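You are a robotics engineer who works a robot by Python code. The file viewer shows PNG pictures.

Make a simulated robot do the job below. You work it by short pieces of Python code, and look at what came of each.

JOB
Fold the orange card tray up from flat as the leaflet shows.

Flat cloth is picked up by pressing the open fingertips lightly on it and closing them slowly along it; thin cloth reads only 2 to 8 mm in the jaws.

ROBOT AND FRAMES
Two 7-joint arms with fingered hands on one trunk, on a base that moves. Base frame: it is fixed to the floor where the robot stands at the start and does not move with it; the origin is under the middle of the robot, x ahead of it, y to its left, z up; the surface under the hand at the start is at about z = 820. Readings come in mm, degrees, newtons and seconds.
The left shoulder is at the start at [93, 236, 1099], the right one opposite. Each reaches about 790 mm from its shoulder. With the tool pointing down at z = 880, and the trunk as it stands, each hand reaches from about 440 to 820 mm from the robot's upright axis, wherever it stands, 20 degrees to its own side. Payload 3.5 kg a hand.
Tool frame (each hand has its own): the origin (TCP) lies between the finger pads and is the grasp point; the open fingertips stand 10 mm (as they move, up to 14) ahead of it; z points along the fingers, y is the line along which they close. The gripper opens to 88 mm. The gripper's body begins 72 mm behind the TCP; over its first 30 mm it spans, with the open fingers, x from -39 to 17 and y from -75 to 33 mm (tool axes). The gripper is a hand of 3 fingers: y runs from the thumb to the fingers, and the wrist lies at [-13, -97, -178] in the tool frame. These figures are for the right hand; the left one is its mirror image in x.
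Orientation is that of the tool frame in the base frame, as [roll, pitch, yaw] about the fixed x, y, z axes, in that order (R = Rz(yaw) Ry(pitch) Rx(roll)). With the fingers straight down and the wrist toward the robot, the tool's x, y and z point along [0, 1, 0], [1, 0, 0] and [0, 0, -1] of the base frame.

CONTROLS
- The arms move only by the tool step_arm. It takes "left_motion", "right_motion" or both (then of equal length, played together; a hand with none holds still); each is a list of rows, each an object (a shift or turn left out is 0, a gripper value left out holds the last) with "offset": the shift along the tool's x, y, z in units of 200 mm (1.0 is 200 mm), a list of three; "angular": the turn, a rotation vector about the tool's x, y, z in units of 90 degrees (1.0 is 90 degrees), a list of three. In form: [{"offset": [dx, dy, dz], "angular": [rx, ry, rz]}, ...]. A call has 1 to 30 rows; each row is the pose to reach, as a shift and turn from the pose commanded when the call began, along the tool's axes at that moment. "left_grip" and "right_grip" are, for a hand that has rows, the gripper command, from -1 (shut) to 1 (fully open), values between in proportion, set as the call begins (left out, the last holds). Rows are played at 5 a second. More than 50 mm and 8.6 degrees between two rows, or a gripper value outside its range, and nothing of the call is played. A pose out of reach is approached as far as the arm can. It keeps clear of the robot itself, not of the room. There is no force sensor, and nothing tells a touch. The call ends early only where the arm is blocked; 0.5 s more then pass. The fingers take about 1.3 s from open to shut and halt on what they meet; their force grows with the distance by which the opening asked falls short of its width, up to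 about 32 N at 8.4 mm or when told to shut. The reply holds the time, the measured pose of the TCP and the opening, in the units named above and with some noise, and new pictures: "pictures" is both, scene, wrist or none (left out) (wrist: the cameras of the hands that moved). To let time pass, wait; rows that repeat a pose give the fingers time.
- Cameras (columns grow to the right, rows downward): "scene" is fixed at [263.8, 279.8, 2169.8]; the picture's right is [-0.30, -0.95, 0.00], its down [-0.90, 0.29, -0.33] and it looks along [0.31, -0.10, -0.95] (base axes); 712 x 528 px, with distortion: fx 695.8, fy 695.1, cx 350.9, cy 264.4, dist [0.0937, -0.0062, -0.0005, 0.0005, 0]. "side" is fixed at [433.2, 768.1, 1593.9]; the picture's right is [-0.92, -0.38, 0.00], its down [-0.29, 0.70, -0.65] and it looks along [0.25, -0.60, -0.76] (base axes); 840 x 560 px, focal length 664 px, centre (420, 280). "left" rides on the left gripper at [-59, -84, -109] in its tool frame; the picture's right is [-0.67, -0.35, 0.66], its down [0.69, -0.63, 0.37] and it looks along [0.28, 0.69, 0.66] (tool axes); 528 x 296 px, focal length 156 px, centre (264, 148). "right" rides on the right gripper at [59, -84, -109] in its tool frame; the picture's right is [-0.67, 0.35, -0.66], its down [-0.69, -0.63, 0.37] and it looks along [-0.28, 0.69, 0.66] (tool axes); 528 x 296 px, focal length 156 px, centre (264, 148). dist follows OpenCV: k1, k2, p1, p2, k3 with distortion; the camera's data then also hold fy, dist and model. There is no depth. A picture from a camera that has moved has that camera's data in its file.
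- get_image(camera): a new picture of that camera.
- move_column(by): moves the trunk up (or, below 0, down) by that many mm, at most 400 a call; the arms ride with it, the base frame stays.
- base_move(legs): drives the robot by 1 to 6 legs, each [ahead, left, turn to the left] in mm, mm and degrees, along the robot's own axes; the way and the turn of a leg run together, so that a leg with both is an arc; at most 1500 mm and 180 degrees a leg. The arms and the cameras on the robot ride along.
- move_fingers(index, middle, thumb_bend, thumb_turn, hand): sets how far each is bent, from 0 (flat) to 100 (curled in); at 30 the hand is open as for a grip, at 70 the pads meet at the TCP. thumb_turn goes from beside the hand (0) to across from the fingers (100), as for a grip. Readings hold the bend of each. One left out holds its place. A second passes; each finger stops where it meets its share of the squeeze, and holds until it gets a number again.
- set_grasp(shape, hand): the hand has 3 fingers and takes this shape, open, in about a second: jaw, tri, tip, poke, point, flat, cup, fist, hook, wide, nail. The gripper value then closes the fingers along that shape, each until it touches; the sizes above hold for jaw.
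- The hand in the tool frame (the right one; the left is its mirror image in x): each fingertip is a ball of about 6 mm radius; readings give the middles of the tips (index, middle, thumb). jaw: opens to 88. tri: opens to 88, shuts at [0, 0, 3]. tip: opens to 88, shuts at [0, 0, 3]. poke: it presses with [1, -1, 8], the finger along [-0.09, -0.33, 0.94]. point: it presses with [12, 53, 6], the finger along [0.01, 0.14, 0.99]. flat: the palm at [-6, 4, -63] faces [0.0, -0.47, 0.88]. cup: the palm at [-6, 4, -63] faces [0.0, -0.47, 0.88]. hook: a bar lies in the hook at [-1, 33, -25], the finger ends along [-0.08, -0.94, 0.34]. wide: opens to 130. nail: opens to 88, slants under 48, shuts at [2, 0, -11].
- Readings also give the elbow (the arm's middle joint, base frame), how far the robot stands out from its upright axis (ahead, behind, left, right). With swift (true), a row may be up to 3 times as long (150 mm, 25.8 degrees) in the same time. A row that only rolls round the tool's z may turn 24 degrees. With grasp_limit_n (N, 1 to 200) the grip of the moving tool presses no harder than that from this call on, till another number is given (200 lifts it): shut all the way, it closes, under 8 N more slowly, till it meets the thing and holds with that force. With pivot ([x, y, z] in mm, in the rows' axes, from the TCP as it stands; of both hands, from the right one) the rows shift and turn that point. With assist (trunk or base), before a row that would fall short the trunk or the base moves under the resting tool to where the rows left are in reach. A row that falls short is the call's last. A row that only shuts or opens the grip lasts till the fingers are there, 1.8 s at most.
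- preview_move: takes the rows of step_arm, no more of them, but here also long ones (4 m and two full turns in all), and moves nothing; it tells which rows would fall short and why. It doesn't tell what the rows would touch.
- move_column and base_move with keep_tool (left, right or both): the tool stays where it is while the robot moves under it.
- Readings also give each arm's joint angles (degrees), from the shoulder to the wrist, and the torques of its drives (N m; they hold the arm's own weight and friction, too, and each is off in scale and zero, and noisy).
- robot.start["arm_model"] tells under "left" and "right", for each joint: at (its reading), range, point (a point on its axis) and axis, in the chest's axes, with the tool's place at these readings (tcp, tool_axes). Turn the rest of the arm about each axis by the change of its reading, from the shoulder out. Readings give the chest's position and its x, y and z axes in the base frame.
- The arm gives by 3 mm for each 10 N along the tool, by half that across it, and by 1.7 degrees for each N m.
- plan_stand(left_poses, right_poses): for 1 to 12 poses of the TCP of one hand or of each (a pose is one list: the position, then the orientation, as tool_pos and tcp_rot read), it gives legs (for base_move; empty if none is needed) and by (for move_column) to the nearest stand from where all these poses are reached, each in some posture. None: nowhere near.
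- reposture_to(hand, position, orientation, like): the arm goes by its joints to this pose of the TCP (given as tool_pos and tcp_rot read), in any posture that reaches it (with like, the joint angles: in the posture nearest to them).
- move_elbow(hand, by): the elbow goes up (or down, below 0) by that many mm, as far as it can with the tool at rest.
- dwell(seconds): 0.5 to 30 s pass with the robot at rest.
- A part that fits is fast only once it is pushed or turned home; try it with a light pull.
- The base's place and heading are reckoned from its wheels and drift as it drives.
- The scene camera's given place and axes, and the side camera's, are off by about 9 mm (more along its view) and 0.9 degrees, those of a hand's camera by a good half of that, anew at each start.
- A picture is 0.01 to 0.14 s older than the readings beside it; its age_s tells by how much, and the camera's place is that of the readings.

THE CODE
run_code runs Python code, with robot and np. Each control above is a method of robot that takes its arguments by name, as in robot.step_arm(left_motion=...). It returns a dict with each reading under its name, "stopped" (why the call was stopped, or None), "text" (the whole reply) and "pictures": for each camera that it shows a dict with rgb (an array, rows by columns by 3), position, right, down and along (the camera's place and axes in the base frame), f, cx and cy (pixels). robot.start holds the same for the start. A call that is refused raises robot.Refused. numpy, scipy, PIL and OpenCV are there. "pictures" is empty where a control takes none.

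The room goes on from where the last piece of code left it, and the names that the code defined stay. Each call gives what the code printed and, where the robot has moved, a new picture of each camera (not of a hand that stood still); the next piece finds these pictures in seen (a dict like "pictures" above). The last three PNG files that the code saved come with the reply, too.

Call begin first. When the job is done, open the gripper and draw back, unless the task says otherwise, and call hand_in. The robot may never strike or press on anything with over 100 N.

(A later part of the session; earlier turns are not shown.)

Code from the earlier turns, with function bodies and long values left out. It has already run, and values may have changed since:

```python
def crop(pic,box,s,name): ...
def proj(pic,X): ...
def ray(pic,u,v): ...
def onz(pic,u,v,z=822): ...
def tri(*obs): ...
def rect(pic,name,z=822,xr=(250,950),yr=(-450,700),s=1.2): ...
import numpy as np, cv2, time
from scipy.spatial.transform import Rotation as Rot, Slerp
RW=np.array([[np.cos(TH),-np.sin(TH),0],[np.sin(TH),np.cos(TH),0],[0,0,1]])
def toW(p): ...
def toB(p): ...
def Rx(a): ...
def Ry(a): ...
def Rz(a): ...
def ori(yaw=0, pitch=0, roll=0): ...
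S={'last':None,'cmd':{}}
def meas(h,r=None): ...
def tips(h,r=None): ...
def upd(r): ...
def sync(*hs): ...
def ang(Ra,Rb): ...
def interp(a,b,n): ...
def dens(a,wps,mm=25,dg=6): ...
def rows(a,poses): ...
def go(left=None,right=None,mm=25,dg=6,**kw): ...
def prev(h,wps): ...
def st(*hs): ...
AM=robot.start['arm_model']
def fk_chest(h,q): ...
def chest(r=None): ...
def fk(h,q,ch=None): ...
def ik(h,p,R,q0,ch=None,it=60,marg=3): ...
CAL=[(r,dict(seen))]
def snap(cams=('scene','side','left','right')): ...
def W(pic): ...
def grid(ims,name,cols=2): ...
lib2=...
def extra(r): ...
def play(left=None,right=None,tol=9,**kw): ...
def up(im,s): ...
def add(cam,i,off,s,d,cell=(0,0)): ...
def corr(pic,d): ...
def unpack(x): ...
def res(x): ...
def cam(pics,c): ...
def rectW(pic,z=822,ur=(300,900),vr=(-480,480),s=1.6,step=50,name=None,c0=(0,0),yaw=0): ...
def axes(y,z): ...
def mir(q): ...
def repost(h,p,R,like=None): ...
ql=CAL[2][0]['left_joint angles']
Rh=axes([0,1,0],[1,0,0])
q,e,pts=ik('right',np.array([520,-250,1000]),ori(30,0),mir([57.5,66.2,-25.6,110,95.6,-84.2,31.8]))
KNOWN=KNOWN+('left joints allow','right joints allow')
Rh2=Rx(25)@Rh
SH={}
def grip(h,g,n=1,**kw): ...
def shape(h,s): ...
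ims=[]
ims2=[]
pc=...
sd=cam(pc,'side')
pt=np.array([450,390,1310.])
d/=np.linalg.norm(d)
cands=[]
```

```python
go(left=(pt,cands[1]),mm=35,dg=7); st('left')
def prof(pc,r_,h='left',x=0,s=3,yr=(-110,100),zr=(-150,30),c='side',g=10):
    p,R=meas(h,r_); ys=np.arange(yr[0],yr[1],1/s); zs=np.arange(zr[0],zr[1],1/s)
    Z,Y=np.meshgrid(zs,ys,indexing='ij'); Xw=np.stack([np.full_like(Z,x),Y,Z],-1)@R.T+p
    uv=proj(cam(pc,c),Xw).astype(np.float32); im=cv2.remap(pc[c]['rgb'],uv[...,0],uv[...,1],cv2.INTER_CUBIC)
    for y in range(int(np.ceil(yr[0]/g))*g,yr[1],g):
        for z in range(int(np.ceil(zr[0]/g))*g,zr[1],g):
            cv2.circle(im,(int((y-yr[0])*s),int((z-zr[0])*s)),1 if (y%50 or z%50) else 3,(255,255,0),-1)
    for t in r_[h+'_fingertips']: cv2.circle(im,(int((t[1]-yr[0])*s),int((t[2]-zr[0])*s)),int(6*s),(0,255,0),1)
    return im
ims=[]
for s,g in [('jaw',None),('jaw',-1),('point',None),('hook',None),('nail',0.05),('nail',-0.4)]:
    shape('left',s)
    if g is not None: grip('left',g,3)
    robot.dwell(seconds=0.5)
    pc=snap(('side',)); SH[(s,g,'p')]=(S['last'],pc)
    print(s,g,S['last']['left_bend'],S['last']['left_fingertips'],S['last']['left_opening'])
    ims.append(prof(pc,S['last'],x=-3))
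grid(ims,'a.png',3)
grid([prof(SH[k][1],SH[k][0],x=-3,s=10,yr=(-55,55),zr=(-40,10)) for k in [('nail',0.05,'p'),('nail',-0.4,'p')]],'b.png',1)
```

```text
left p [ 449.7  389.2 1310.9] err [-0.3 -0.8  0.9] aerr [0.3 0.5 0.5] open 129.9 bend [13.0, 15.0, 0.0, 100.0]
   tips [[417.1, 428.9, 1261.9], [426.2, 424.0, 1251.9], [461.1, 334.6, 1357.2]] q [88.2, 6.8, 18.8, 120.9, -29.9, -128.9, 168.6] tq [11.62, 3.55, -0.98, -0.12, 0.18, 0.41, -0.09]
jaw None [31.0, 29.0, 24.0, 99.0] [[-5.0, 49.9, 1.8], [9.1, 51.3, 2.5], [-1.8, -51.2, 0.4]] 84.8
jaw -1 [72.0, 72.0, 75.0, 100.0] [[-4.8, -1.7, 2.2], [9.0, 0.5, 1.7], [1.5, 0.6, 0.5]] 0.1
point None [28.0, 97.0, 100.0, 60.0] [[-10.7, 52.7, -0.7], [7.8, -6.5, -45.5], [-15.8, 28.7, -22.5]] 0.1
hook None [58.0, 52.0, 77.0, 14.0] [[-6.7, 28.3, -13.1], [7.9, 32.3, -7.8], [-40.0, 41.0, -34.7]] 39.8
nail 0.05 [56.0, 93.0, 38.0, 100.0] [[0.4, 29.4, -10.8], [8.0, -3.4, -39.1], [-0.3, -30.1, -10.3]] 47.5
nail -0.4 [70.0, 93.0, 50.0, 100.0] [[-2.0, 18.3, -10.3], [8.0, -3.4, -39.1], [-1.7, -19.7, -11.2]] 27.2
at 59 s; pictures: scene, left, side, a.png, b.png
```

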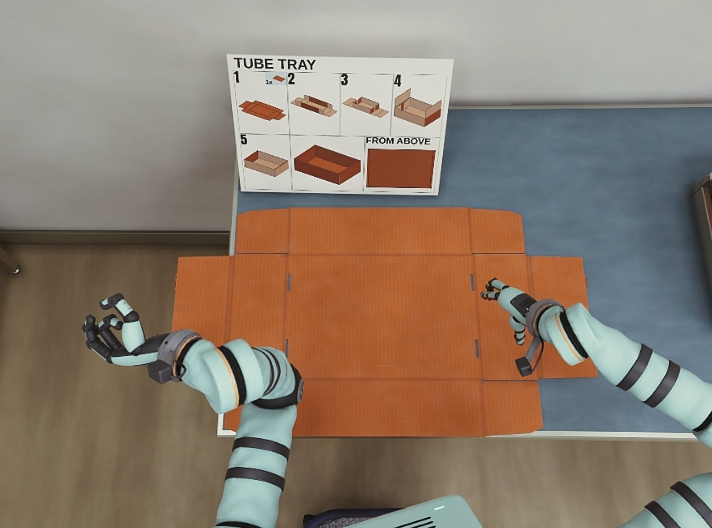

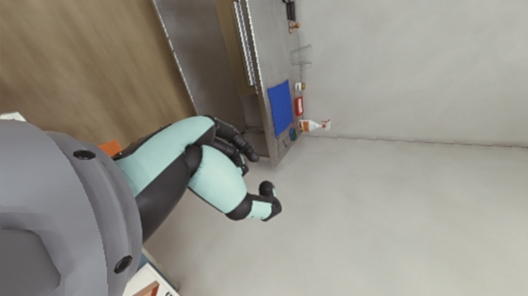

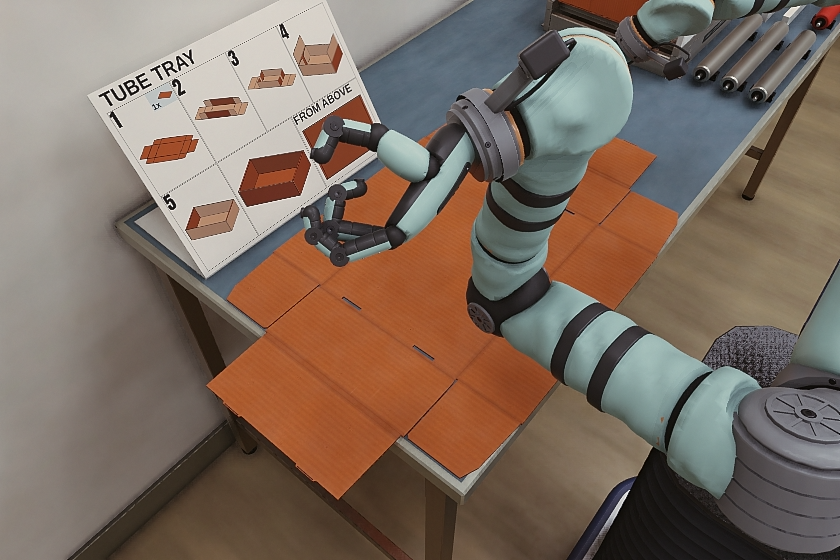

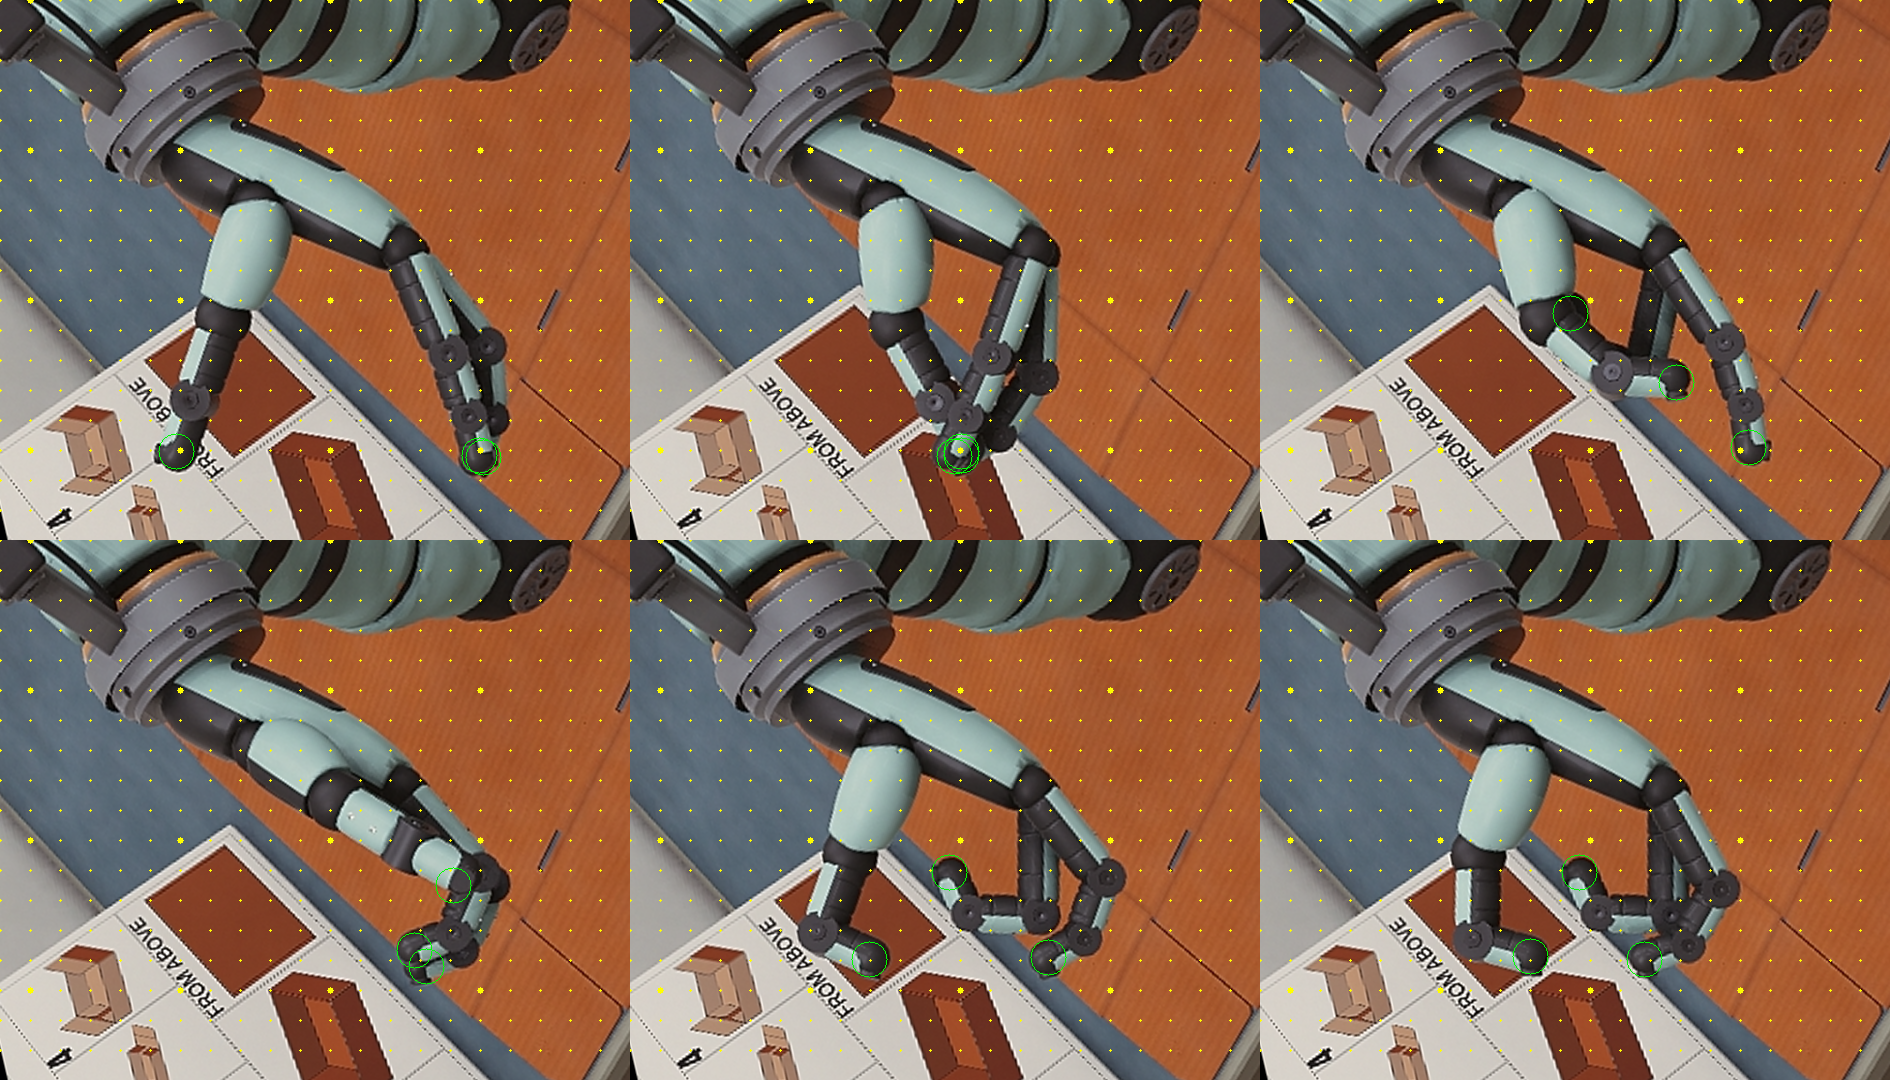

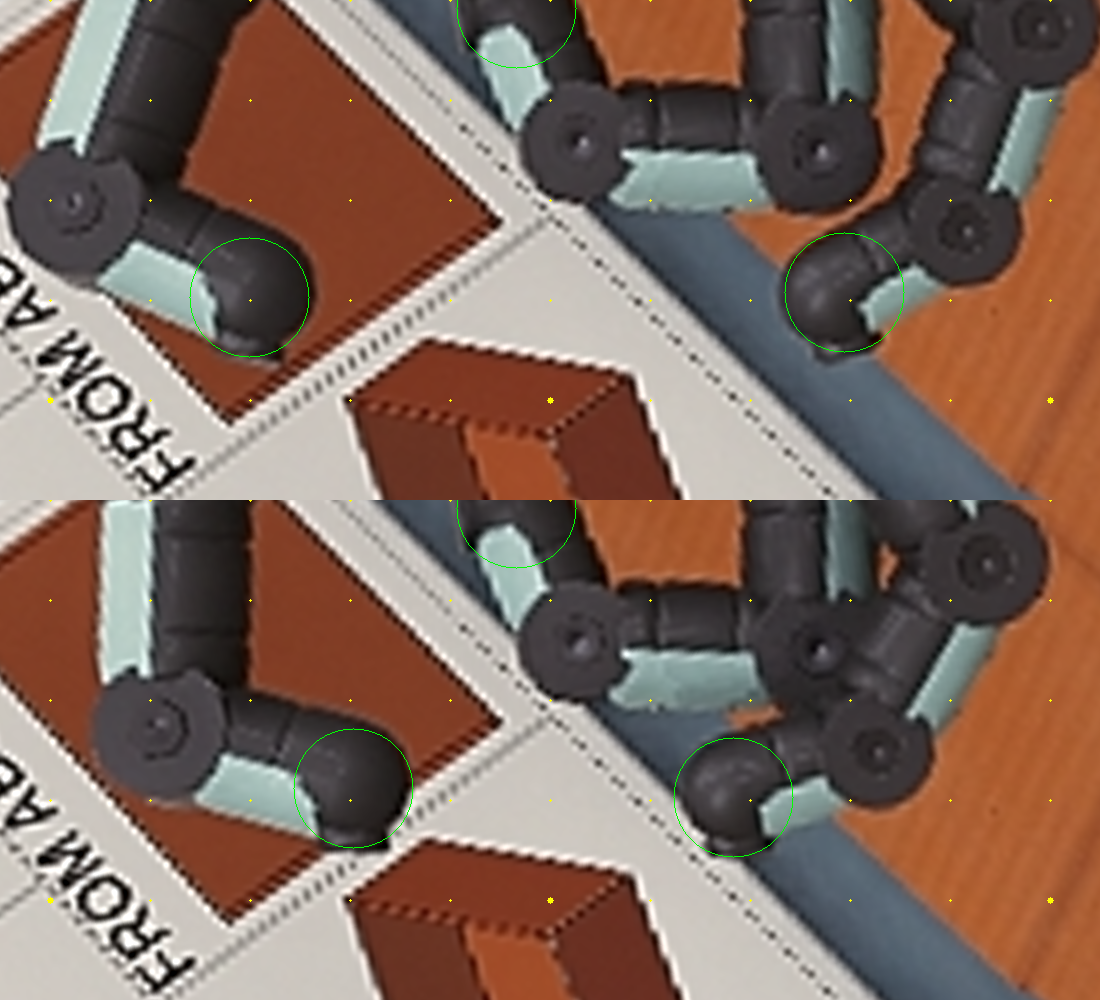

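```python
lib3=r'''
ZT=819.3; TK=2.7; ZC=ZT+TK/2
# blank state: centre u,v,yaw and fold angles
BK=dict(u=578.,v=-3.5,yaw=-0.63,N=0,F=0,NL=0,NR=0,FL=0,FR=0,L=0,R=0,L2=0,R2=0)
def b2w(p,B=None):
    B=B or BK; return np.asarray(p,float)@Rz(B['yaw']).T+[B['u'],B['v'],ZC]
def w2b(p,B=None):
    B=B or BK; return (np.asarray(p,float)-[B['u'],B['v'],ZC])@Rz(B['yaw'])
def frames(B=None):
    # each panel: origin, e1 (away from hinge), e2 (along hinge), n (inner face normal), polygon in (e1,e2), in blank coords
    B=B or BK; out={}; cs=lambda a:(np.cos(np.radians(a)),np.sin(np.radians(a)))
    A=np.array([1.,0,0]);Bv=np.array([0,1.,0]);Z=np.array([0,0,1.])
    out['base']=(np.zeros(3),A,Bv,Z,[(-130,-193.5),(130,-193.5),(130,193.5),(-130,193.5)])
    for w,sa in(('N',-1),('F',1)):
        c,s=cs(B[w]); e=sa*A*c+Z*s; n=-sa*A*s+Z*c; o=sa*130*A
        out[w]=(o,e,Bv,n,[(0,-191),(108,-191),(108,191),(0,191)])
        for k,sb in(('L',1),('R',-1)):
            c,s=cs(B[w+k]); out[w+k]=(o+sb*191*Bv,sb*Bv*c+n*s,e,-sb*Bv*s+n*c,[(0,3),(106,3),(109,6),(109,90),(84,99),(0,106)])
    for k,sb in(('L',1),('R',-1)):
        o=sb*193.5*Bv; f=lambda a:(sb*Bv*cs(a)[0]+Z*cs(a)[1],-sb*Bv*cs(a)[1]+Z*cs(a)[0])
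        e,n=f(B[k]); out[k]=(o,e,A,n,[(0,-130),(109,-130),(109,130),(0,130)])
        o=o+109*e+7.5*f(B[k]+B[k+'2']/2)[0]; e,n=f(B[k]+B[k+'2'])
        out[k+'2']=(o,e,A,n,[(0,-126.5),(105,-124),(105,124),(0,126.5)])
    return out
def ppt(name,a,b,c=0,B=None):
    o,e1,e2,n,_=frames(B)[name]; return b2w(o+a*e1+b*e2+c*n,B)
def polys(B=None):
    return {k:b2w(np.array([o+a*e1+b*e2 for a,b in pl]),B) for k,(o,e1,e2,n,pl) in frames(B).items()}
def overlay(pic,B=None,box=None,s=2,col=(0,255,255),only=None):
    im=pic['rgb']; box=box or (0,0,im.shape[1],im.shape[0]); im=up(im[box[1]:box[3],box[0]:box[2]],s).copy()
    for k,pl in polys(B).items():
        if only and k not in only: continue
        for i in range(len(pl)):
            a,b=pl[i],pl[(i+1)%len(pl)]; n=max(2,int(np.linalg.norm(b-a)/8)); X=np.linspace(a,b,n)
            X=X[(X-pic['position'])@pic['along']>20]
            if len(X):
                for q in (proj(pic,X)+0.5-box[:2])*s:
                    if np.abs(q).max()<5000: cv2.circle(im,(int(q[0]),int(q[1])),1,col,-1)
    return im
FJ={ # left hand joints: index PIP,DIP,tip ; middle ; thumb MCP,IP,tip
'jaw':[[(-9,39,-32),(-7,46,-12),(-5,49,2)],[(13,53,-34),(11,54,-11),(9,50,3)],[(-2,-36,-42),(-1,-47,-17),(0,-50,1)]],
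'shut':[[(-9,10,-31),(-7,4,-11),(-5,6,3)],[(13,27,-25),(11,14,-4),(9,6,3)],[(-2,-21,-41),(-1,-10,-16),(0,-7,3)]],
'point':[[(-11,45,-36),(-11,52,-15),(-11,52,0)],[(12,27,-25),(10,3,-26),(8,-6,-45)],[(-22,-16,-43),(-20,7,-26),(-16,29,-23)]],
'hook':[[(-9,50,-40),(-8,42,-19),(-7,28,-13)],[(12,55,-36),(10,45,-13),(8,32,-8)],[(-35,0,-62),(-40,25,-48),(-40,41,-35)]],
'nail':[[(-6,49,-38),(-2,41,-17),(0,29,-11)],[(12,27,-25),(10,3,-26),(8,-3,-39)],[(-2,-37,-44),(-1,-47,-20),(0,-30,-10)]],
'flat':[[(-9,52,-42),(-8,67,-27),(-8,77,-17)],[(12,57,-40),(11,74,-23),(10,85,-12)],[(-33,2,-62),(-36,27,-50),(-37,46,-39)]],
'poke':[[(-7,10,-31),(-3,7,-10),(0,4,5)],[(12,27,-25),(10,3,-22),(9,-2,-35)],[(-8,-33,-45),(-9,-16,-24),(-10,2,-32)]]}
def hand_spheres(h,sh):
    sp=[];lab=[]
    def seg(a,b,r0,r1,l,n=4):
        for t in np.linspace(0,1,n): sp.append(np.r_[np.array(a)*(1-t)+np.array(b)*t,r0*(1-t)+r1*t]); lab.append(l)
    J=FJ[sh] if isinstance(sh,str) else sh
    for f,b,l in zip(J,[(-11,25,-68),(13,27,-69),(-4,-24,-82)],('index','middle','thumb')):
        seg(b,f[0],9 if l!='thumb' else 13,7 if l!='thumb' else 11,l+'0',5); seg(f[0],f[1],7,6.5,l+'1'); seg(f[1],f[2],6.5,6,l+'2')
    for x in(-8,12): seg((x,18,-74),(x+5,-38,-99),12,17,'palm',5)
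    seg((13,-57,-120),(13,-97,-178),35,46,'wrist',4); seg((-20,-68,-125),(-59,-86,-113),10,10,'cam'); seg((-61,-88,-114),(-61,-88,-114),23,23,'cam',1)
    sp=np.array(sp)
    if h=='right': sp[:,0]*=-1
    return sp,lab
def pdist(X,fr):
    o,e1,e2,n,pl=fr; d=X-o; a=d@e1;b=d@e2;c=d@n; pl=np.array(pl,float); Pn=np.stack([a,b],1)
    dm=np.full(len(X),1e9); sg=[]
    for i in range(len(pl)):
        p,q=pl[i],pl[(i+1)%len(pl)]; e=q-p; t=np.clip((Pn-p)@e/(e@e),0,1); dm=np.minimum(dm,np.linalg.norm(Pn-p-t[:,None]*e,axis=1)); sg.append(e[0]*(Pn[:,1]-p[1])-e[1]*(Pn[:,0]-p[0]))
    sg=np.array(sg); ins=(sg>=0).all(0)|(sg<=0).all(0)
    return np.hypot(np.where(ins,0,dm),c)-TK/2
def boxd(X,lo,hi):
    d=np.maximum(np.array(lo)-X,X-np.array(hi)); return np.linalg.norm(np.maximum(d,0),axis=1)+np.minimum(d.max(1),0)
def wsph(h,sh,pose,elbow=None):
    sp,lab=hand_spheres(h,sh); X=sp[:,:3]@pose[1].T+pose[0]; r=sp[:,3]
    if elbow is not None:
        w=X[lab.index('wrist')+3]; X=np.r_[X,np.linspace(w,elbow,8)[1:]]; r=np.r_[r,[48]*7]; lab=lab+['arm']*7
    return X,r,lab
LEAF=(np.array([849.,78,820]),np.array([0.5,0,0.866]),np.array([0.034,1,0]),np.array([-0.866,0.03,0.5]),[(0,-212),(305,-212),(305,212),(0,212)])
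def clear(h,sh,pose,B=None,elbow=None,other=None):
    X,r,lab=wsph(h,sh,pose,elbow); Xb=w2b(X,B); out={}
    D={k:pdist(Xb,fr)-r for k,fr in frames(B).items()}
    D['table']=boxd(X,(341,-1500,ZT-35),(1070,310,ZT))-r; D['leaf']=pdist(X,LEAF)-r
    D['box']=boxd(X,(480,-1100,ZT),(900,-640,1100))-r
    if other is not None: D['other']=(np.linalg.norm(X[:,None]-other[0][None],axis=2)-other[1][None]).min(1)-r
    for k,d in D.items(): i=d.argmin(); out[k]=(round(float(d[i]),1),lab[i])
    return out
def near(c,thr=20): return {k:v for k,v in c.items() if v[0]<thr}
def at(h,tip,R,target):
    t=np.array(tip,float)*([-1,1,1] if h=='right' else 1); return (np.asarray(target,float)-R@t,R)
def margin(h,q):
    rg=np.array(AM[h]['range']); return np.minimum(q-rg[:,0],rg[:,1]-q)
def postures(h,path,ch=None,n=14,seed=0):
    rg=np.array(AM[h]['range']); rs=np.random.RandomState(seed); out=[]
    for k in range(n):
        q=np.r_[rs.uniform(20,100),rs.uniform(40,100),rs.uniform(-70,10),100,rs.uniform(-150,150,3)] if k else np.array(S['last'][h+'_joint angles'])
        Q=[];El=[]
        for j,(p,R) in enumerate(path):
            q,e,pts=ik(h,p,R,q,ch,it=50 if j==0 else 25)
            if e>2: break
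            Q.append(q);El.append(pts[3])
        else:
            Q=np.array(Q); out.append((min(margin(h,q).min() for q in Q),Q,np.array(El),k))
    out.sort(key=lambda o:-o[0]); return out
def showp(o,n=4):
    for m,Q,El,k in o[:n]+[x for x in o[n:] if x[3]==0]: print('  k',k,'marg',round(m),'q0',Q[0].round().astype(int).tolist(),'q1',Q[-1].round().astype(int).tolist(),'elb',El[0].round().astype(int).tolist(),El[-1].round().astype(int).tolist())
    if not o: print('  none')
def shifted(du=0,dv=0,dz=0):
    c,C=chest(); return c+[du,dv,dz],C
'''
open('lib3.py','w').write(lib2+lib3); exec(lib3)
B1=dict(BK,u=538)
def arc(name,th,r,b,B,off=-7.5):
    return ppt(name,r,b,off,dict(B,**{name:th}))
for du in (0,-150):
  for yaw,pit in [(20,30),(45,30),(60,30)]:
    path=[at('right',FJ['flat'][1][2],ori(yaw,pit),arc('N',th,88,-40,B1)) for th in range(-5,136,20)]
    print(du,yaw,pit); showp(postures('right',path,shifted(du),n=8),2)
for th in range(0,136,15):
    print(th,near(clear('right','flat',at('right',FJ['flat'][1][2],ori(45,30),arc('N',th,88,-40,B1)),dict(B1,N=th))))
```

```text
0 20 30
  none
0 45 30
  none
0 60 30
  none
-150 20 30
  k 4 marg 8 q0 [-11, -1, -27, 128, 3, -47, 11] q1 [22, -6, -11, 116, 19, -70, 15] elb [-169, -222, 799] [1, -195, 795]
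  k 7 marg 7 q0 [11, 29, -48, 129, -11, -64, 67] q1 [34, 26, -34, 117, 18, -70, 58] elb [-55, -366, 811] [76, -341, 839]
-150 45 30
  k 4 marg 12 q0 [-3, -6, -4, 124, 62, -73, -30] q1 [29, -4, 8, 108, 63, -85, -15] elb [-127, -211, 790] [43, -211, 806]
  k 6 marg 12 q0 [-2, 4, -9, 124, 60, -65, -24] q1 [29, 5, 1, 108, 64, -78, -10] elb [-123, -257, 788] [46, -255, 806]
-150 60 30
  k 7 marg 20 q0 [16, 44, -30, 117, 78, -36, -23] q1 [42, 42, -28, 96, 96, -48, -22] elb [-16, -437, 861] [108, -407, 901]
  k 1 marg 19 q0 [40, 64, -64, 118, 17, -8, 42] q1 [82, 64, -93, 98, 33, 9, 44] elb [68, -483, 961] [174, -436, 1080]
  k 0 marg 9 q0 [37, 63, -61, 118, -155, 9, -157] q1 [84, 64, -95, 98, -135, -10, -138] elb [61, -482, 953] [176, -434, 1084]
0 {'N': (-7.5, 'middle1'), 'table': (15.4, 'middle2')}
15 {'N': (-3.1, 'middle1')}
30 {'N': (0.1, 'middle2')}
45 {'N': (0.1, 'middle2')}
60 {'N': (0.1, 'middle2')}
75 {'N': (0.1, 'middle2')}
90 {'N': (0.1, 'middle2')}
105 {'N': (0.2, 'middle2')}
120 {'N': (0.1, 'middle2')}
135 {'N': (0.1, 'middle2')}
at 59 s; pictures: none, as the robot has not moved
```

```python
shape('left','jaw')
repost('left',(600,280,1060),ori(-40,0),like=[57,66,-25,100,95,-84,31]); st('left')
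r=upd(robot.base_move(legs=[[-140,0,0]])); sync(); st(); print(chest(), r['robot x, y, heading'])
```

```text
left p [ 600.6  280.2 1061. ] err [0. 0. 0.] aerr [0. 0. 0.] open 87.1 bend [30.0, 30.0, 30.0, 97.0]
   tips [[635.2, 244.2, 1058.9], [644.5, 255.5, 1058.5], [562.8, 312.7, 1060.4]] q [77.0, 67.8, -29.5, 84.6, 120.7, -100.3, 23.0] tq [12.8, 6.42, 5.38, 1.12, 0.09, 0.34, 0.04]
left p [ 460.   280.8 1059.4] err [0. 0. 0.] aerr [0. 0. 0.] open 87.1 bend [30.0, 30.0, 30.0, 97.0]
   tips [[494.6, 244.8, 1057.3], [503.9, 256.1, 1056.9], [422.2, 313.3, 1058.8]] q [77.0, 67.7, -29.5, 84.5, 120.7, -100.3, 22.9] tq [12.91, 6.38, 5.33, 0.83, 0.16, 0.25, 0.02]
right p [ 379.3 -202.9  999.2] err [0. 0. 0.] aerr [0. 0. 0.] open 87.8 bend [30.0, 30.0, 30.0, 97.0]
   tips [[418.8, -174.4, 997.0], [426.9, -186.0, 996.2], [336.3, -227.5, 997.3]] q [98.7, 85.2, -74.4, 118.6, -111.1, 64.3, -165.8] tq [8.75, 4.44, 4.31, -2.02, 0.02, -0.18, 0.09]
(array([-1.03006569e+02,  3.11068417e-01,  1.09460000e+03]), array([[ 9.77710138e-01,  2.59406354e-04,  2.09788771e-01],
       [-2.35565028e-04,  1.00003903e+00,  3.70980117e-05],
       [-2.09800000e-01, -1.00000000e-04,  9.77700000e-01]])) [-52.8, 305.4, -17.6]
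at 65 s; pictures: scene, right, left, side
```

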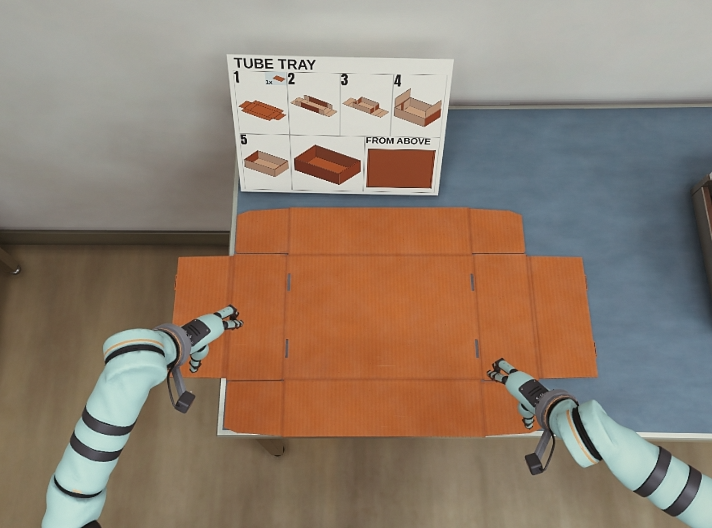

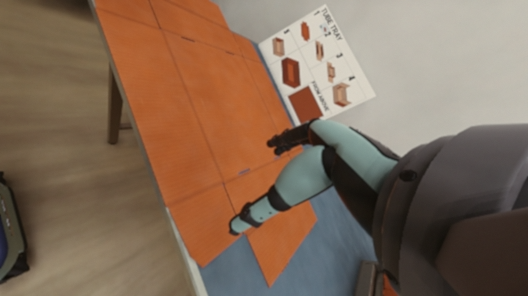

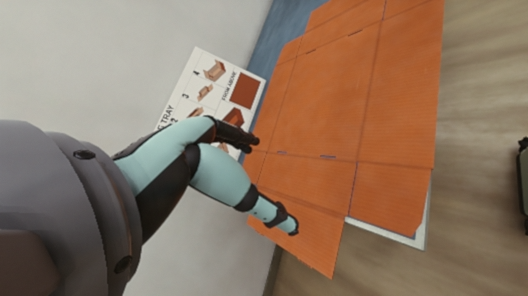

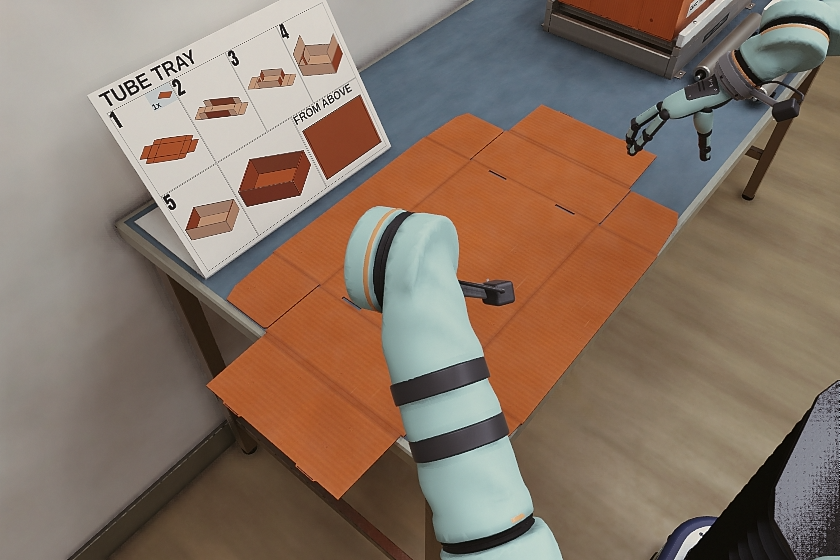

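```python
def tipview(pc,c,h,r_=None,w=45,s=5):
    r_=r_ or S['last']; pic=cam(pc,c); t=tips(h,r_); uv=proj(pic,t); m=uv.mean(0).astype(int)
    x0,y0=max(0,m[0]-w),max(0,m[1]-w); im=up(pic['rgb'][y0:y0+2*w,x0:x0+2*w],s).copy()
    for q,X in zip(uv,t):
        rr=6*pic['f']/((X-pic['position'])@pic['along'])
        cv2.circle(im,tuple(np.round((q+0.5-[x0,y0])*s).astype(int).tolist()),int(rr*s),(0,255,0),1)
    return im
pc=dict(seen)
grid([tipview(pc,'side','right',w=55,s=4),tipview(pc,'scene','right',w=44),tipview(pc,'scene','left',w=44)],'a.png',3)
grid([overlay(cam(pc,'left')),overlay(cam(pc,'right'))],'b.png',1)
HL=ori(-55,0)
hp=(np.array([538+35,55,831.]),HL)
o=postures('left',[(hp[0]+[40,0,0],HL),hp],n=3); showp(o)
for th in (60,90,110,130,140): print(th,near(clear('left','jaw',hp,dict(B1,N=th),elbow=o[0][2][-1]),40))
print(prev('left',[(hp[0]+[40,0,60],HL),(hp[0]+[40,0,0],HL),hp]))
```

```text
none
Traceback (most recent call last):
  File "code16", line 15, in <module>
    for th in (60,90,110,130,140): print(th,near(clear('left','jaw',hp,dict(B1,N=th),elbow=o[0][2][-1]),40))
                                                                                           ~^^^
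IndexError: list index out of range
at 65 s; pictures: a.png, b.png
```

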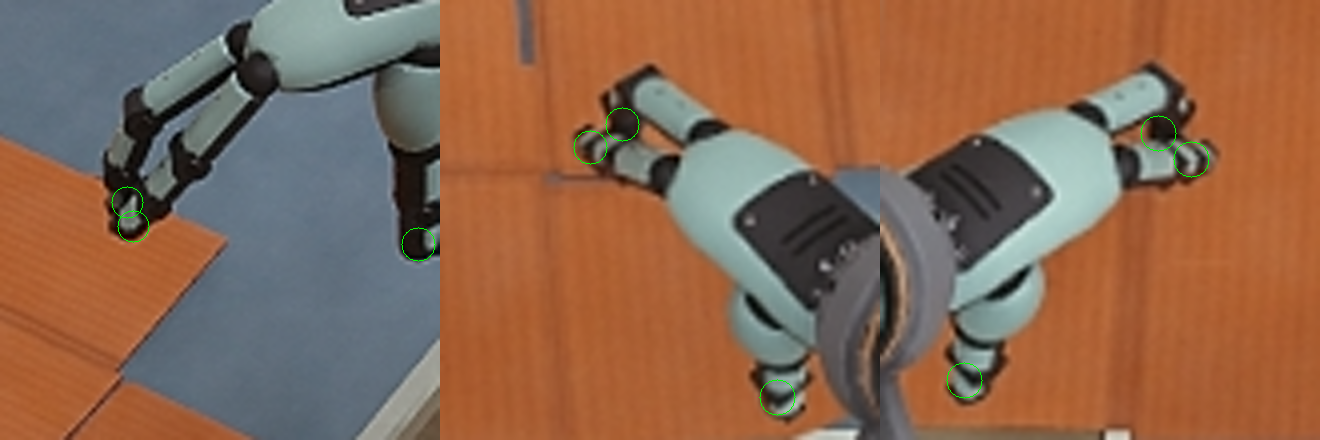

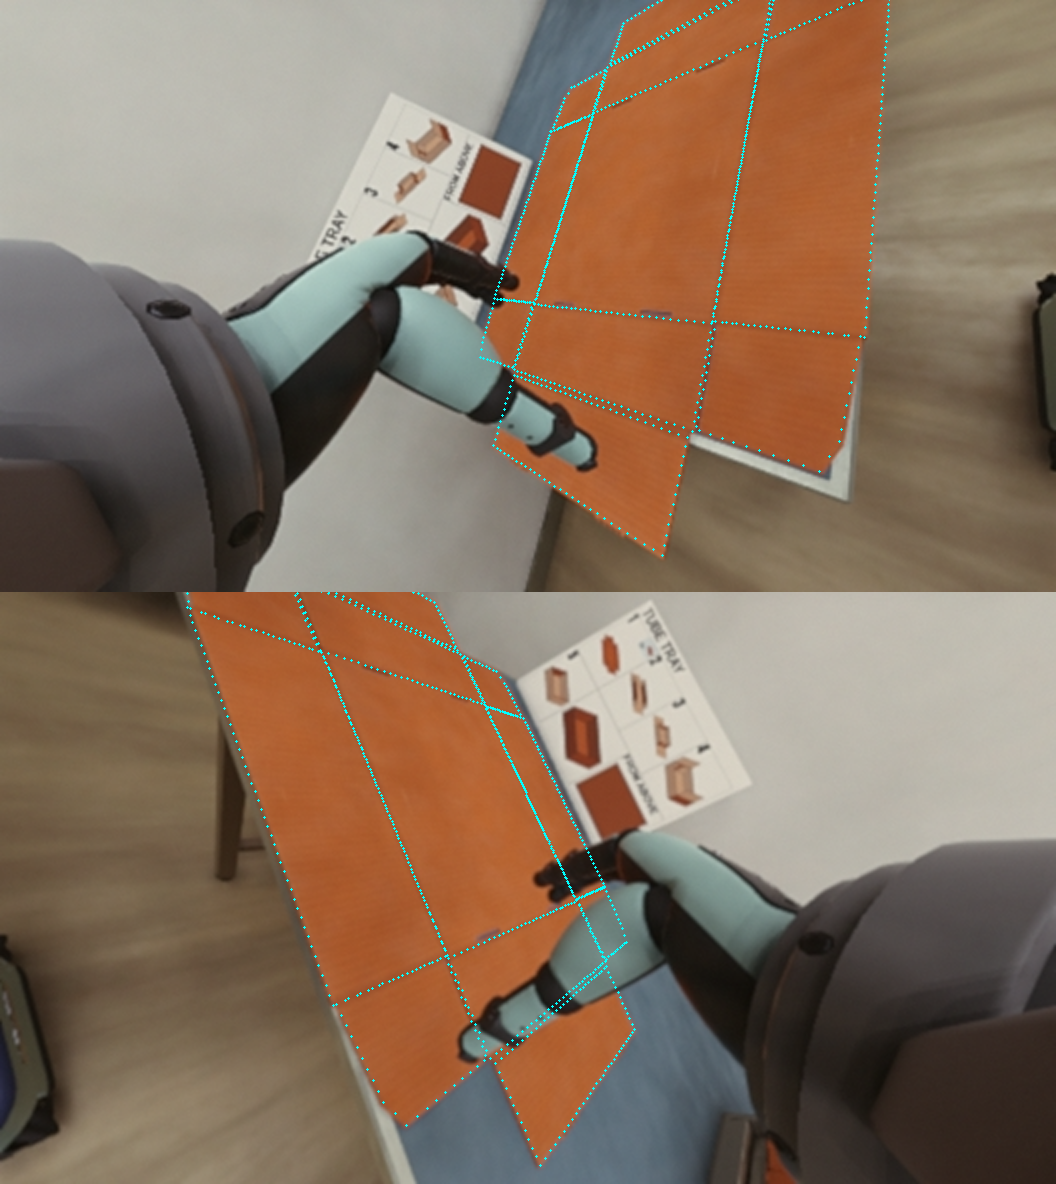

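```python
HL=ori(-45,0)
hp=(np.array([565,50,831.]),HL)
o=postures('left',[hp,(hp[0]-[40,0,0],HL)],n=3); showp(o)
for th in (60,90,110,130,140): print(th,near(clear('left','jaw',hp,dict(B1,N=th),elbow=o[0][2][0]),40))
print(prev('left',[(hp[0]+[0,0,60],HL),hp,(hp[0]-[40,0,0],HL)]))
def jac_force(h,dtq,r=None):
    r=r or S['last']; p,R,pts,axs=fk(h,r[h+'_joint angles'],chest(r)); J=np.cross(axs,p-pts)/1000
    return np.linalg.lstsq(J,np.array(dtq),rcond=None)[0]
def settle(h,n=1):
    # correct the tracked command by the free-air reading
    ps=[]
    for i in range(3): upd(robot.dwell(seconds=0.5)); ps.append(meas(h))
    S['cmd'][h]=(np.mean([p for p,R in ps],0),Rot.from_matrix([R for p,R in ps]).mean().as_matrix())
if go(left=(hp[0]+[0,0,20],HL),mm=30):
    settle('left'); go(left=(hp[0]+[0,0,6],HL),mm=6); st('left'); t0=np.array(S['last']['left_joint torques'])
    for dz in (3,1,-1,-3,-5):
        go(left=(hp[0]+[0,0,dz],HL)); r=S['last']
        print(dz,(meas('left')[0]-S['cmd']['left'][0]).round(1),tips('left')[:,2].round(1),r['left_bend'],jac_force('left',np.array(r['left_joint torques'])-t0).round(1))
```

```text
k 1 marg 41 q0 [87, 27, -66, 43, 104, -56, -1] q1 [86, 36, -72, 64, 97, -53, 14] elb [252, 258, 1043] [245, 307, 1049]
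  k 0 marg 41 q0 [80, 21, -42, 43, 85, -68, 0] q1 [74, 28, -44, 63, 82, -71, 14] elb [244, 246, 1010] [230, 291, 987]
  k 2 marg 3 q0 [93, 28, -84, 43, -86, 48, 150] q1 [95, 38, -90, 64, -93, 42, 169] elb [256, 257, 1069] [251, 300, 1090]
60 {'base': (0.0, 'middle2'), 'table': (2.7, 'middle2')}
90 {'base': (0.0, 'middle2'), 'N': (29.1, 'cam'), 'table': (2.7, 'middle2')}
110 {'base': (0.0, 'middle2'), 'N': (2.4, 'cam'), 'table': (2.7, 'middle2')}
130 {'base': (0.0, 'middle2'), 'N': (21.2, 'cam'), 'table': (2.7, 'middle2')}
140 {'base': (0.0, 'middle2'), 'N': (36.0, 'thumb0'), 'table': (2.7, 'middle2')}
every row is in reach
left fingertips at the last pose, as now bent (base frame): [[615.0, 106.0, 829.0], [628.0, 113.0, 828.0], [573.0, 197.0, 830.0]]
left p [565.9  50.3 837.3] err [0.9 0.3 0.3] aerr [ 0.2 -0.1 -0.1] open 87.1 bend [30.0, 30.0, 30.0, 97.0]
   tips [[597.4, 11.5, 835.2], [607.6, 22.0, 834.8], [531.1, 85.9, 836.7]] q [80.1, 22.6, -41.5, 45.7, 85.3, -69.5, 2.3] tq [16.31, 4.62, 3.79, 3.28, 0.18, 0.33, -0.02]
3 [-0.4  0.9  1. ] [832.9 832.6 834.4] [30.0, 30.0, 30.0, 97.0] [ 2.  -1.3 -1.2]
1 [1.  0.2 0.5] [830.4 830.  831.9] [30.0, 30.0, 30.0, 97.0] [-0.8  0.4  0.3]
-1 [-0.3  0.7  2.3] [830.3 829.9 831.6] [30.0, 30.0, 30.0, 97.0] [ 1.5 -1.5 -3.1]
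-3 [0.1 1.  4.4] [830.6 829.8 831.5] [30.0, 30.0, 30.0, 97.0] [ 0.4 -0.8 -4.7]
-5 [ 0.5 -0.1  6.6] [831.2 830.4 831.3] [30.0, 30.0, 30.0, 97.0] [ 1.4 -2.9 -9.5]
at 74 s; pictures: scene, left, side
```

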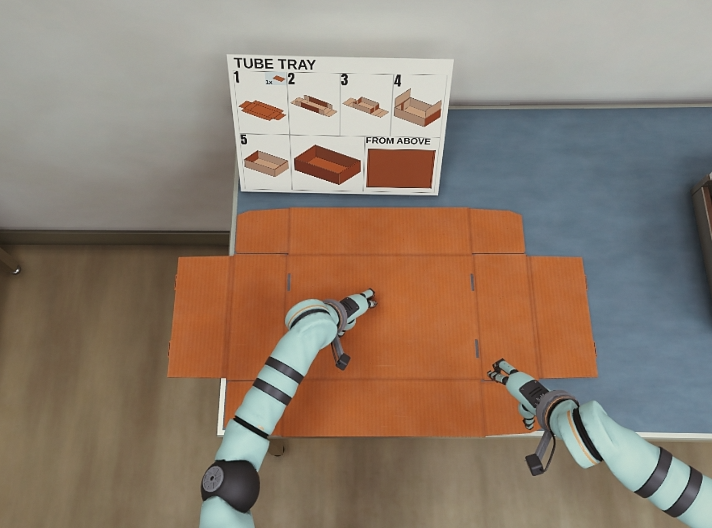

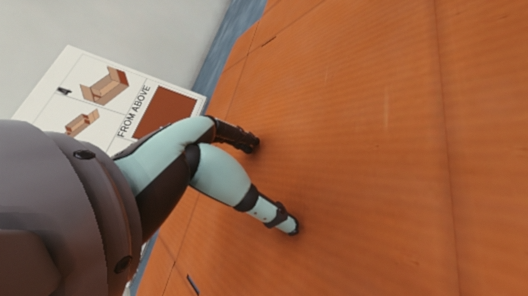

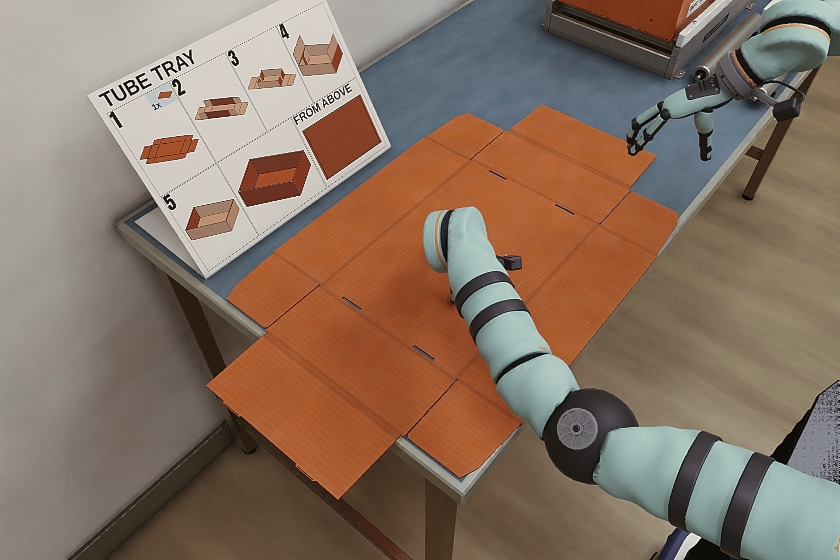

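```python
ZT=820.5;TK=3;ZC=ZT+TK/2
p0=S['cmd']['left'][0]
go(left=(p0+[-42,0,0],HL),mm=4,tol=12); st('left'); print(jac_force('left',np.array(S['last']['left_joint torques'])-t0).round(1))
pc=snap()
BK['u']=538
grid([overlay(cam(pc,'scene'),box=(140,180,620,480),s=2.5)],'a.png',1)
```

```text
left p [524.2  49.7 831.7] err [ 1.2 -0.3  5.7] aerr [-0.5 -0.9  0.3] open 82.5 bend [30.0, 31.0, 34.0, 97.0]
   tips [[556.0, 11.1, 830.5], [565.3, 21.1, 830.0], [489.1, 85.0, 830.1]] q [72.6, 28.9, -43.2, 66.0, 81.0, -71.3, 15.2] tq [10.88, 2.91, 1.65, 1.47, 0.43, -0.96, -0.07]
[-1.1 -0.8 -8.9]
at 76 s; pictures: scene, left, side, a.png
```

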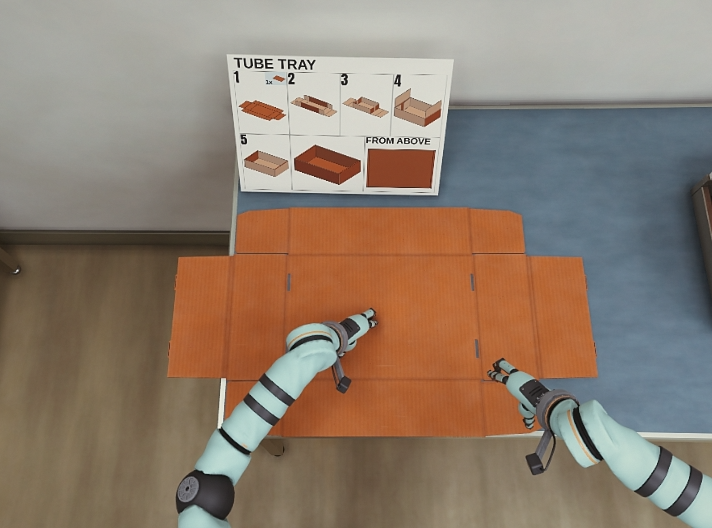

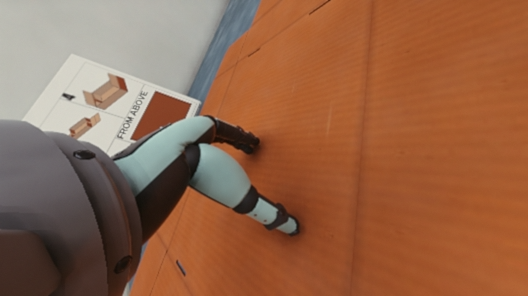

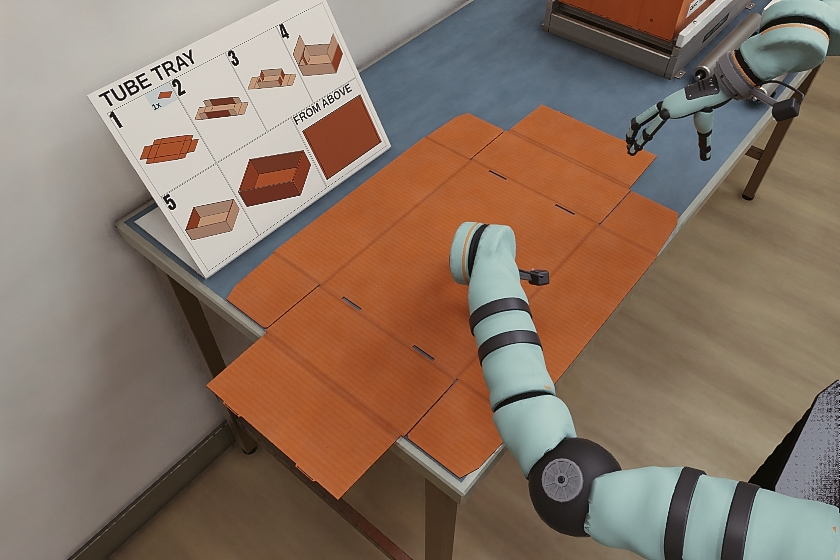

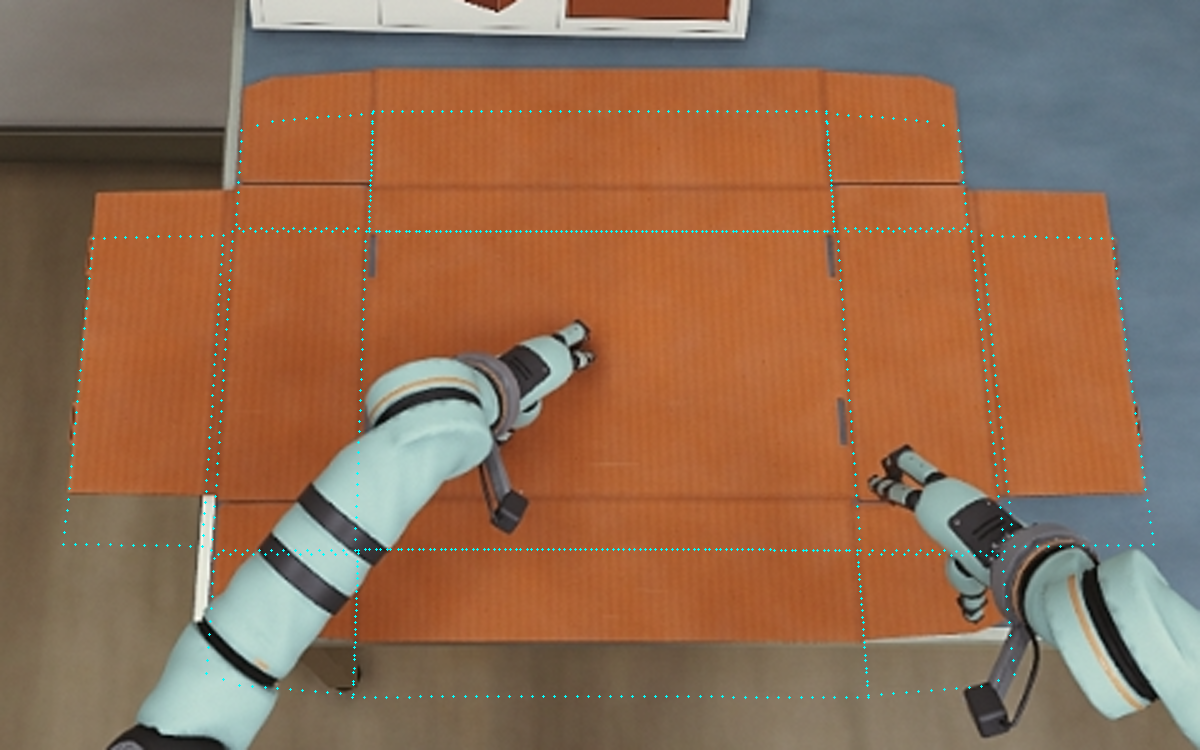

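```python
BK['u']=578
go(left=(S['cmd']['left'][0]+[0,0,70],HL),mm=15)
shape('left','point'); shape('right','point'); robot.dwell(seconds=0.5); settle('left'); settle('right'); st()
print(S['last']['left_fingertips'],S['last']['right_fingertips'])
def tipL(h,i=0):
    t=np.array(S['last'][h+'_fingertips'][i]); return t*([-1,1,1] if h=='right' else 1)
for h,sb in(('left',1),('right',-1)):
  for pit in (15,25):
    R=ori(0 if h=='left' else 5,pit); tg=b2w([125+14,sb*350,0]); tg[2]=ZT+6
    path=[at(h,tipL(h),R,tg+[0,0,60]),at(h,tipL(h),R,tg),at(h,tipL(h),R,tg-[52,0,0])]
    print(h,pit); o=postures(h,path,n=3); showp(o); print(prev(h,path)); print(near(clear(h,'point',path[1]),30))
```

```text
left p [525.   50.8 897.9] err [0. 0. 0.] aerr [-0.  0.  0.] open 0.0 bend [29.0, 100.0, 98.0, 87.0]
   tips [[551.3, 8.4, 895.7], [526.1, 60.9, 946.0], [532.5, 22.1, 921.3]] q [78.4, 31.6, -41.7, 68.7, 87.6, -80.4, 21.0] tq [15.77, 4.42, 4.97, 2.65, 0.09, 0.3, 0.02]
right p [ 377.9 -203.6  997.7] err [ 0.  0. -0.] aerr [ 0.  0. -0.] open 0.1 bend [29.0, 100.0, 99.0, 87.0]
   tips [[414.4, -170.0, 996.3], [376.2, -213.4, 1045.9], [393.1, -177.6, 1020.6]] q [98.7, 85.4, -74.4, 118.8, -111.1, 64.3, -165.7] tq [9.0, 5.2, 4.4, -2.07, 0.02, -0.35, 0.08]
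[[-11.5, 48.5, 2.2], [7.8, -6.3, -48.1], [-15.1, 25.6, -23.4]] [[10.9, 48.4, 1.7], [-7.6, -6.1, -48.2], [14.9, 26.3, -22.8]]
left 15
  none
left hand would fall short: row 1, 2 (row 1: the arm is stretched; short by 13.0 mm and 2.0 degrees; another posture of the arm reaches the last pose; with assist the robot looks for a place from which the rows are in reach)
left fingertips at the last pose, as now bent (base frame): [[821.0, 392.0, 826.0], [764.0, 430.0, 860.0], [793.0, 397.0, 844.0]]
{'L2': (10.4, 'index2'), 'table': (28.2, 'thumb1')}
left 25
  none
left hand would fall short: row 2 (row 2: the arm is stretched; short by 19.0 mm and 0.0 degrees; another posture of the arm reaches the last pose; with assist the robot looks for a place from which the rows are in reach)
left fingertips at the last pose, as now bent (base frame): [[821.0, 392.0, 826.0], [759.0, 431.0, 848.0], [790.0, 398.0, 839.0]]
{'L': (27.6, 'cam'), 'L2': (2.8, 'middle1'), 'table': (20.4, 'thumb0')}
right 15
  none
right hand would fall short: row 1, 2, 3 (row 1: joint 7 at its end (1 is at the shoulder); short by 104.0 mm and 8.0 degrees; another posture of the arm reaches the last pose; with assist the robot looks for a place from which the rows are in reach)
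right fingertips at the last pose, as now bent (base frame): [[608.0, -272.0, 829.0], [539.0, -277.0, 862.0], [580.0, -262.0, 847.0]]
{'R2': (10.4, 'index2'), 'table': (2.6, 'index2')}
right 25
  none
right hand would fall short: row 1, 2, 3 (row 1: joint 7 at its end (1 is at the shoulder); short by 42.0 mm and 4.0 degrees; another posture of the arm reaches the last pose; with assist the robot looks for a place from which the rows are in reach)
right fingertips at the last pose, as now bent (base frame): [[608.0, -272.0, 829.0], [534.0, -276.0, 850.0], [578.0, -262.0, 841.0]]
{'R': (29.2, 'cam'), 'R2': (2.4, 'middle1'), 'table': (3.1, 'index2')}
at 85 s; pictures: scene, right, left, side
```

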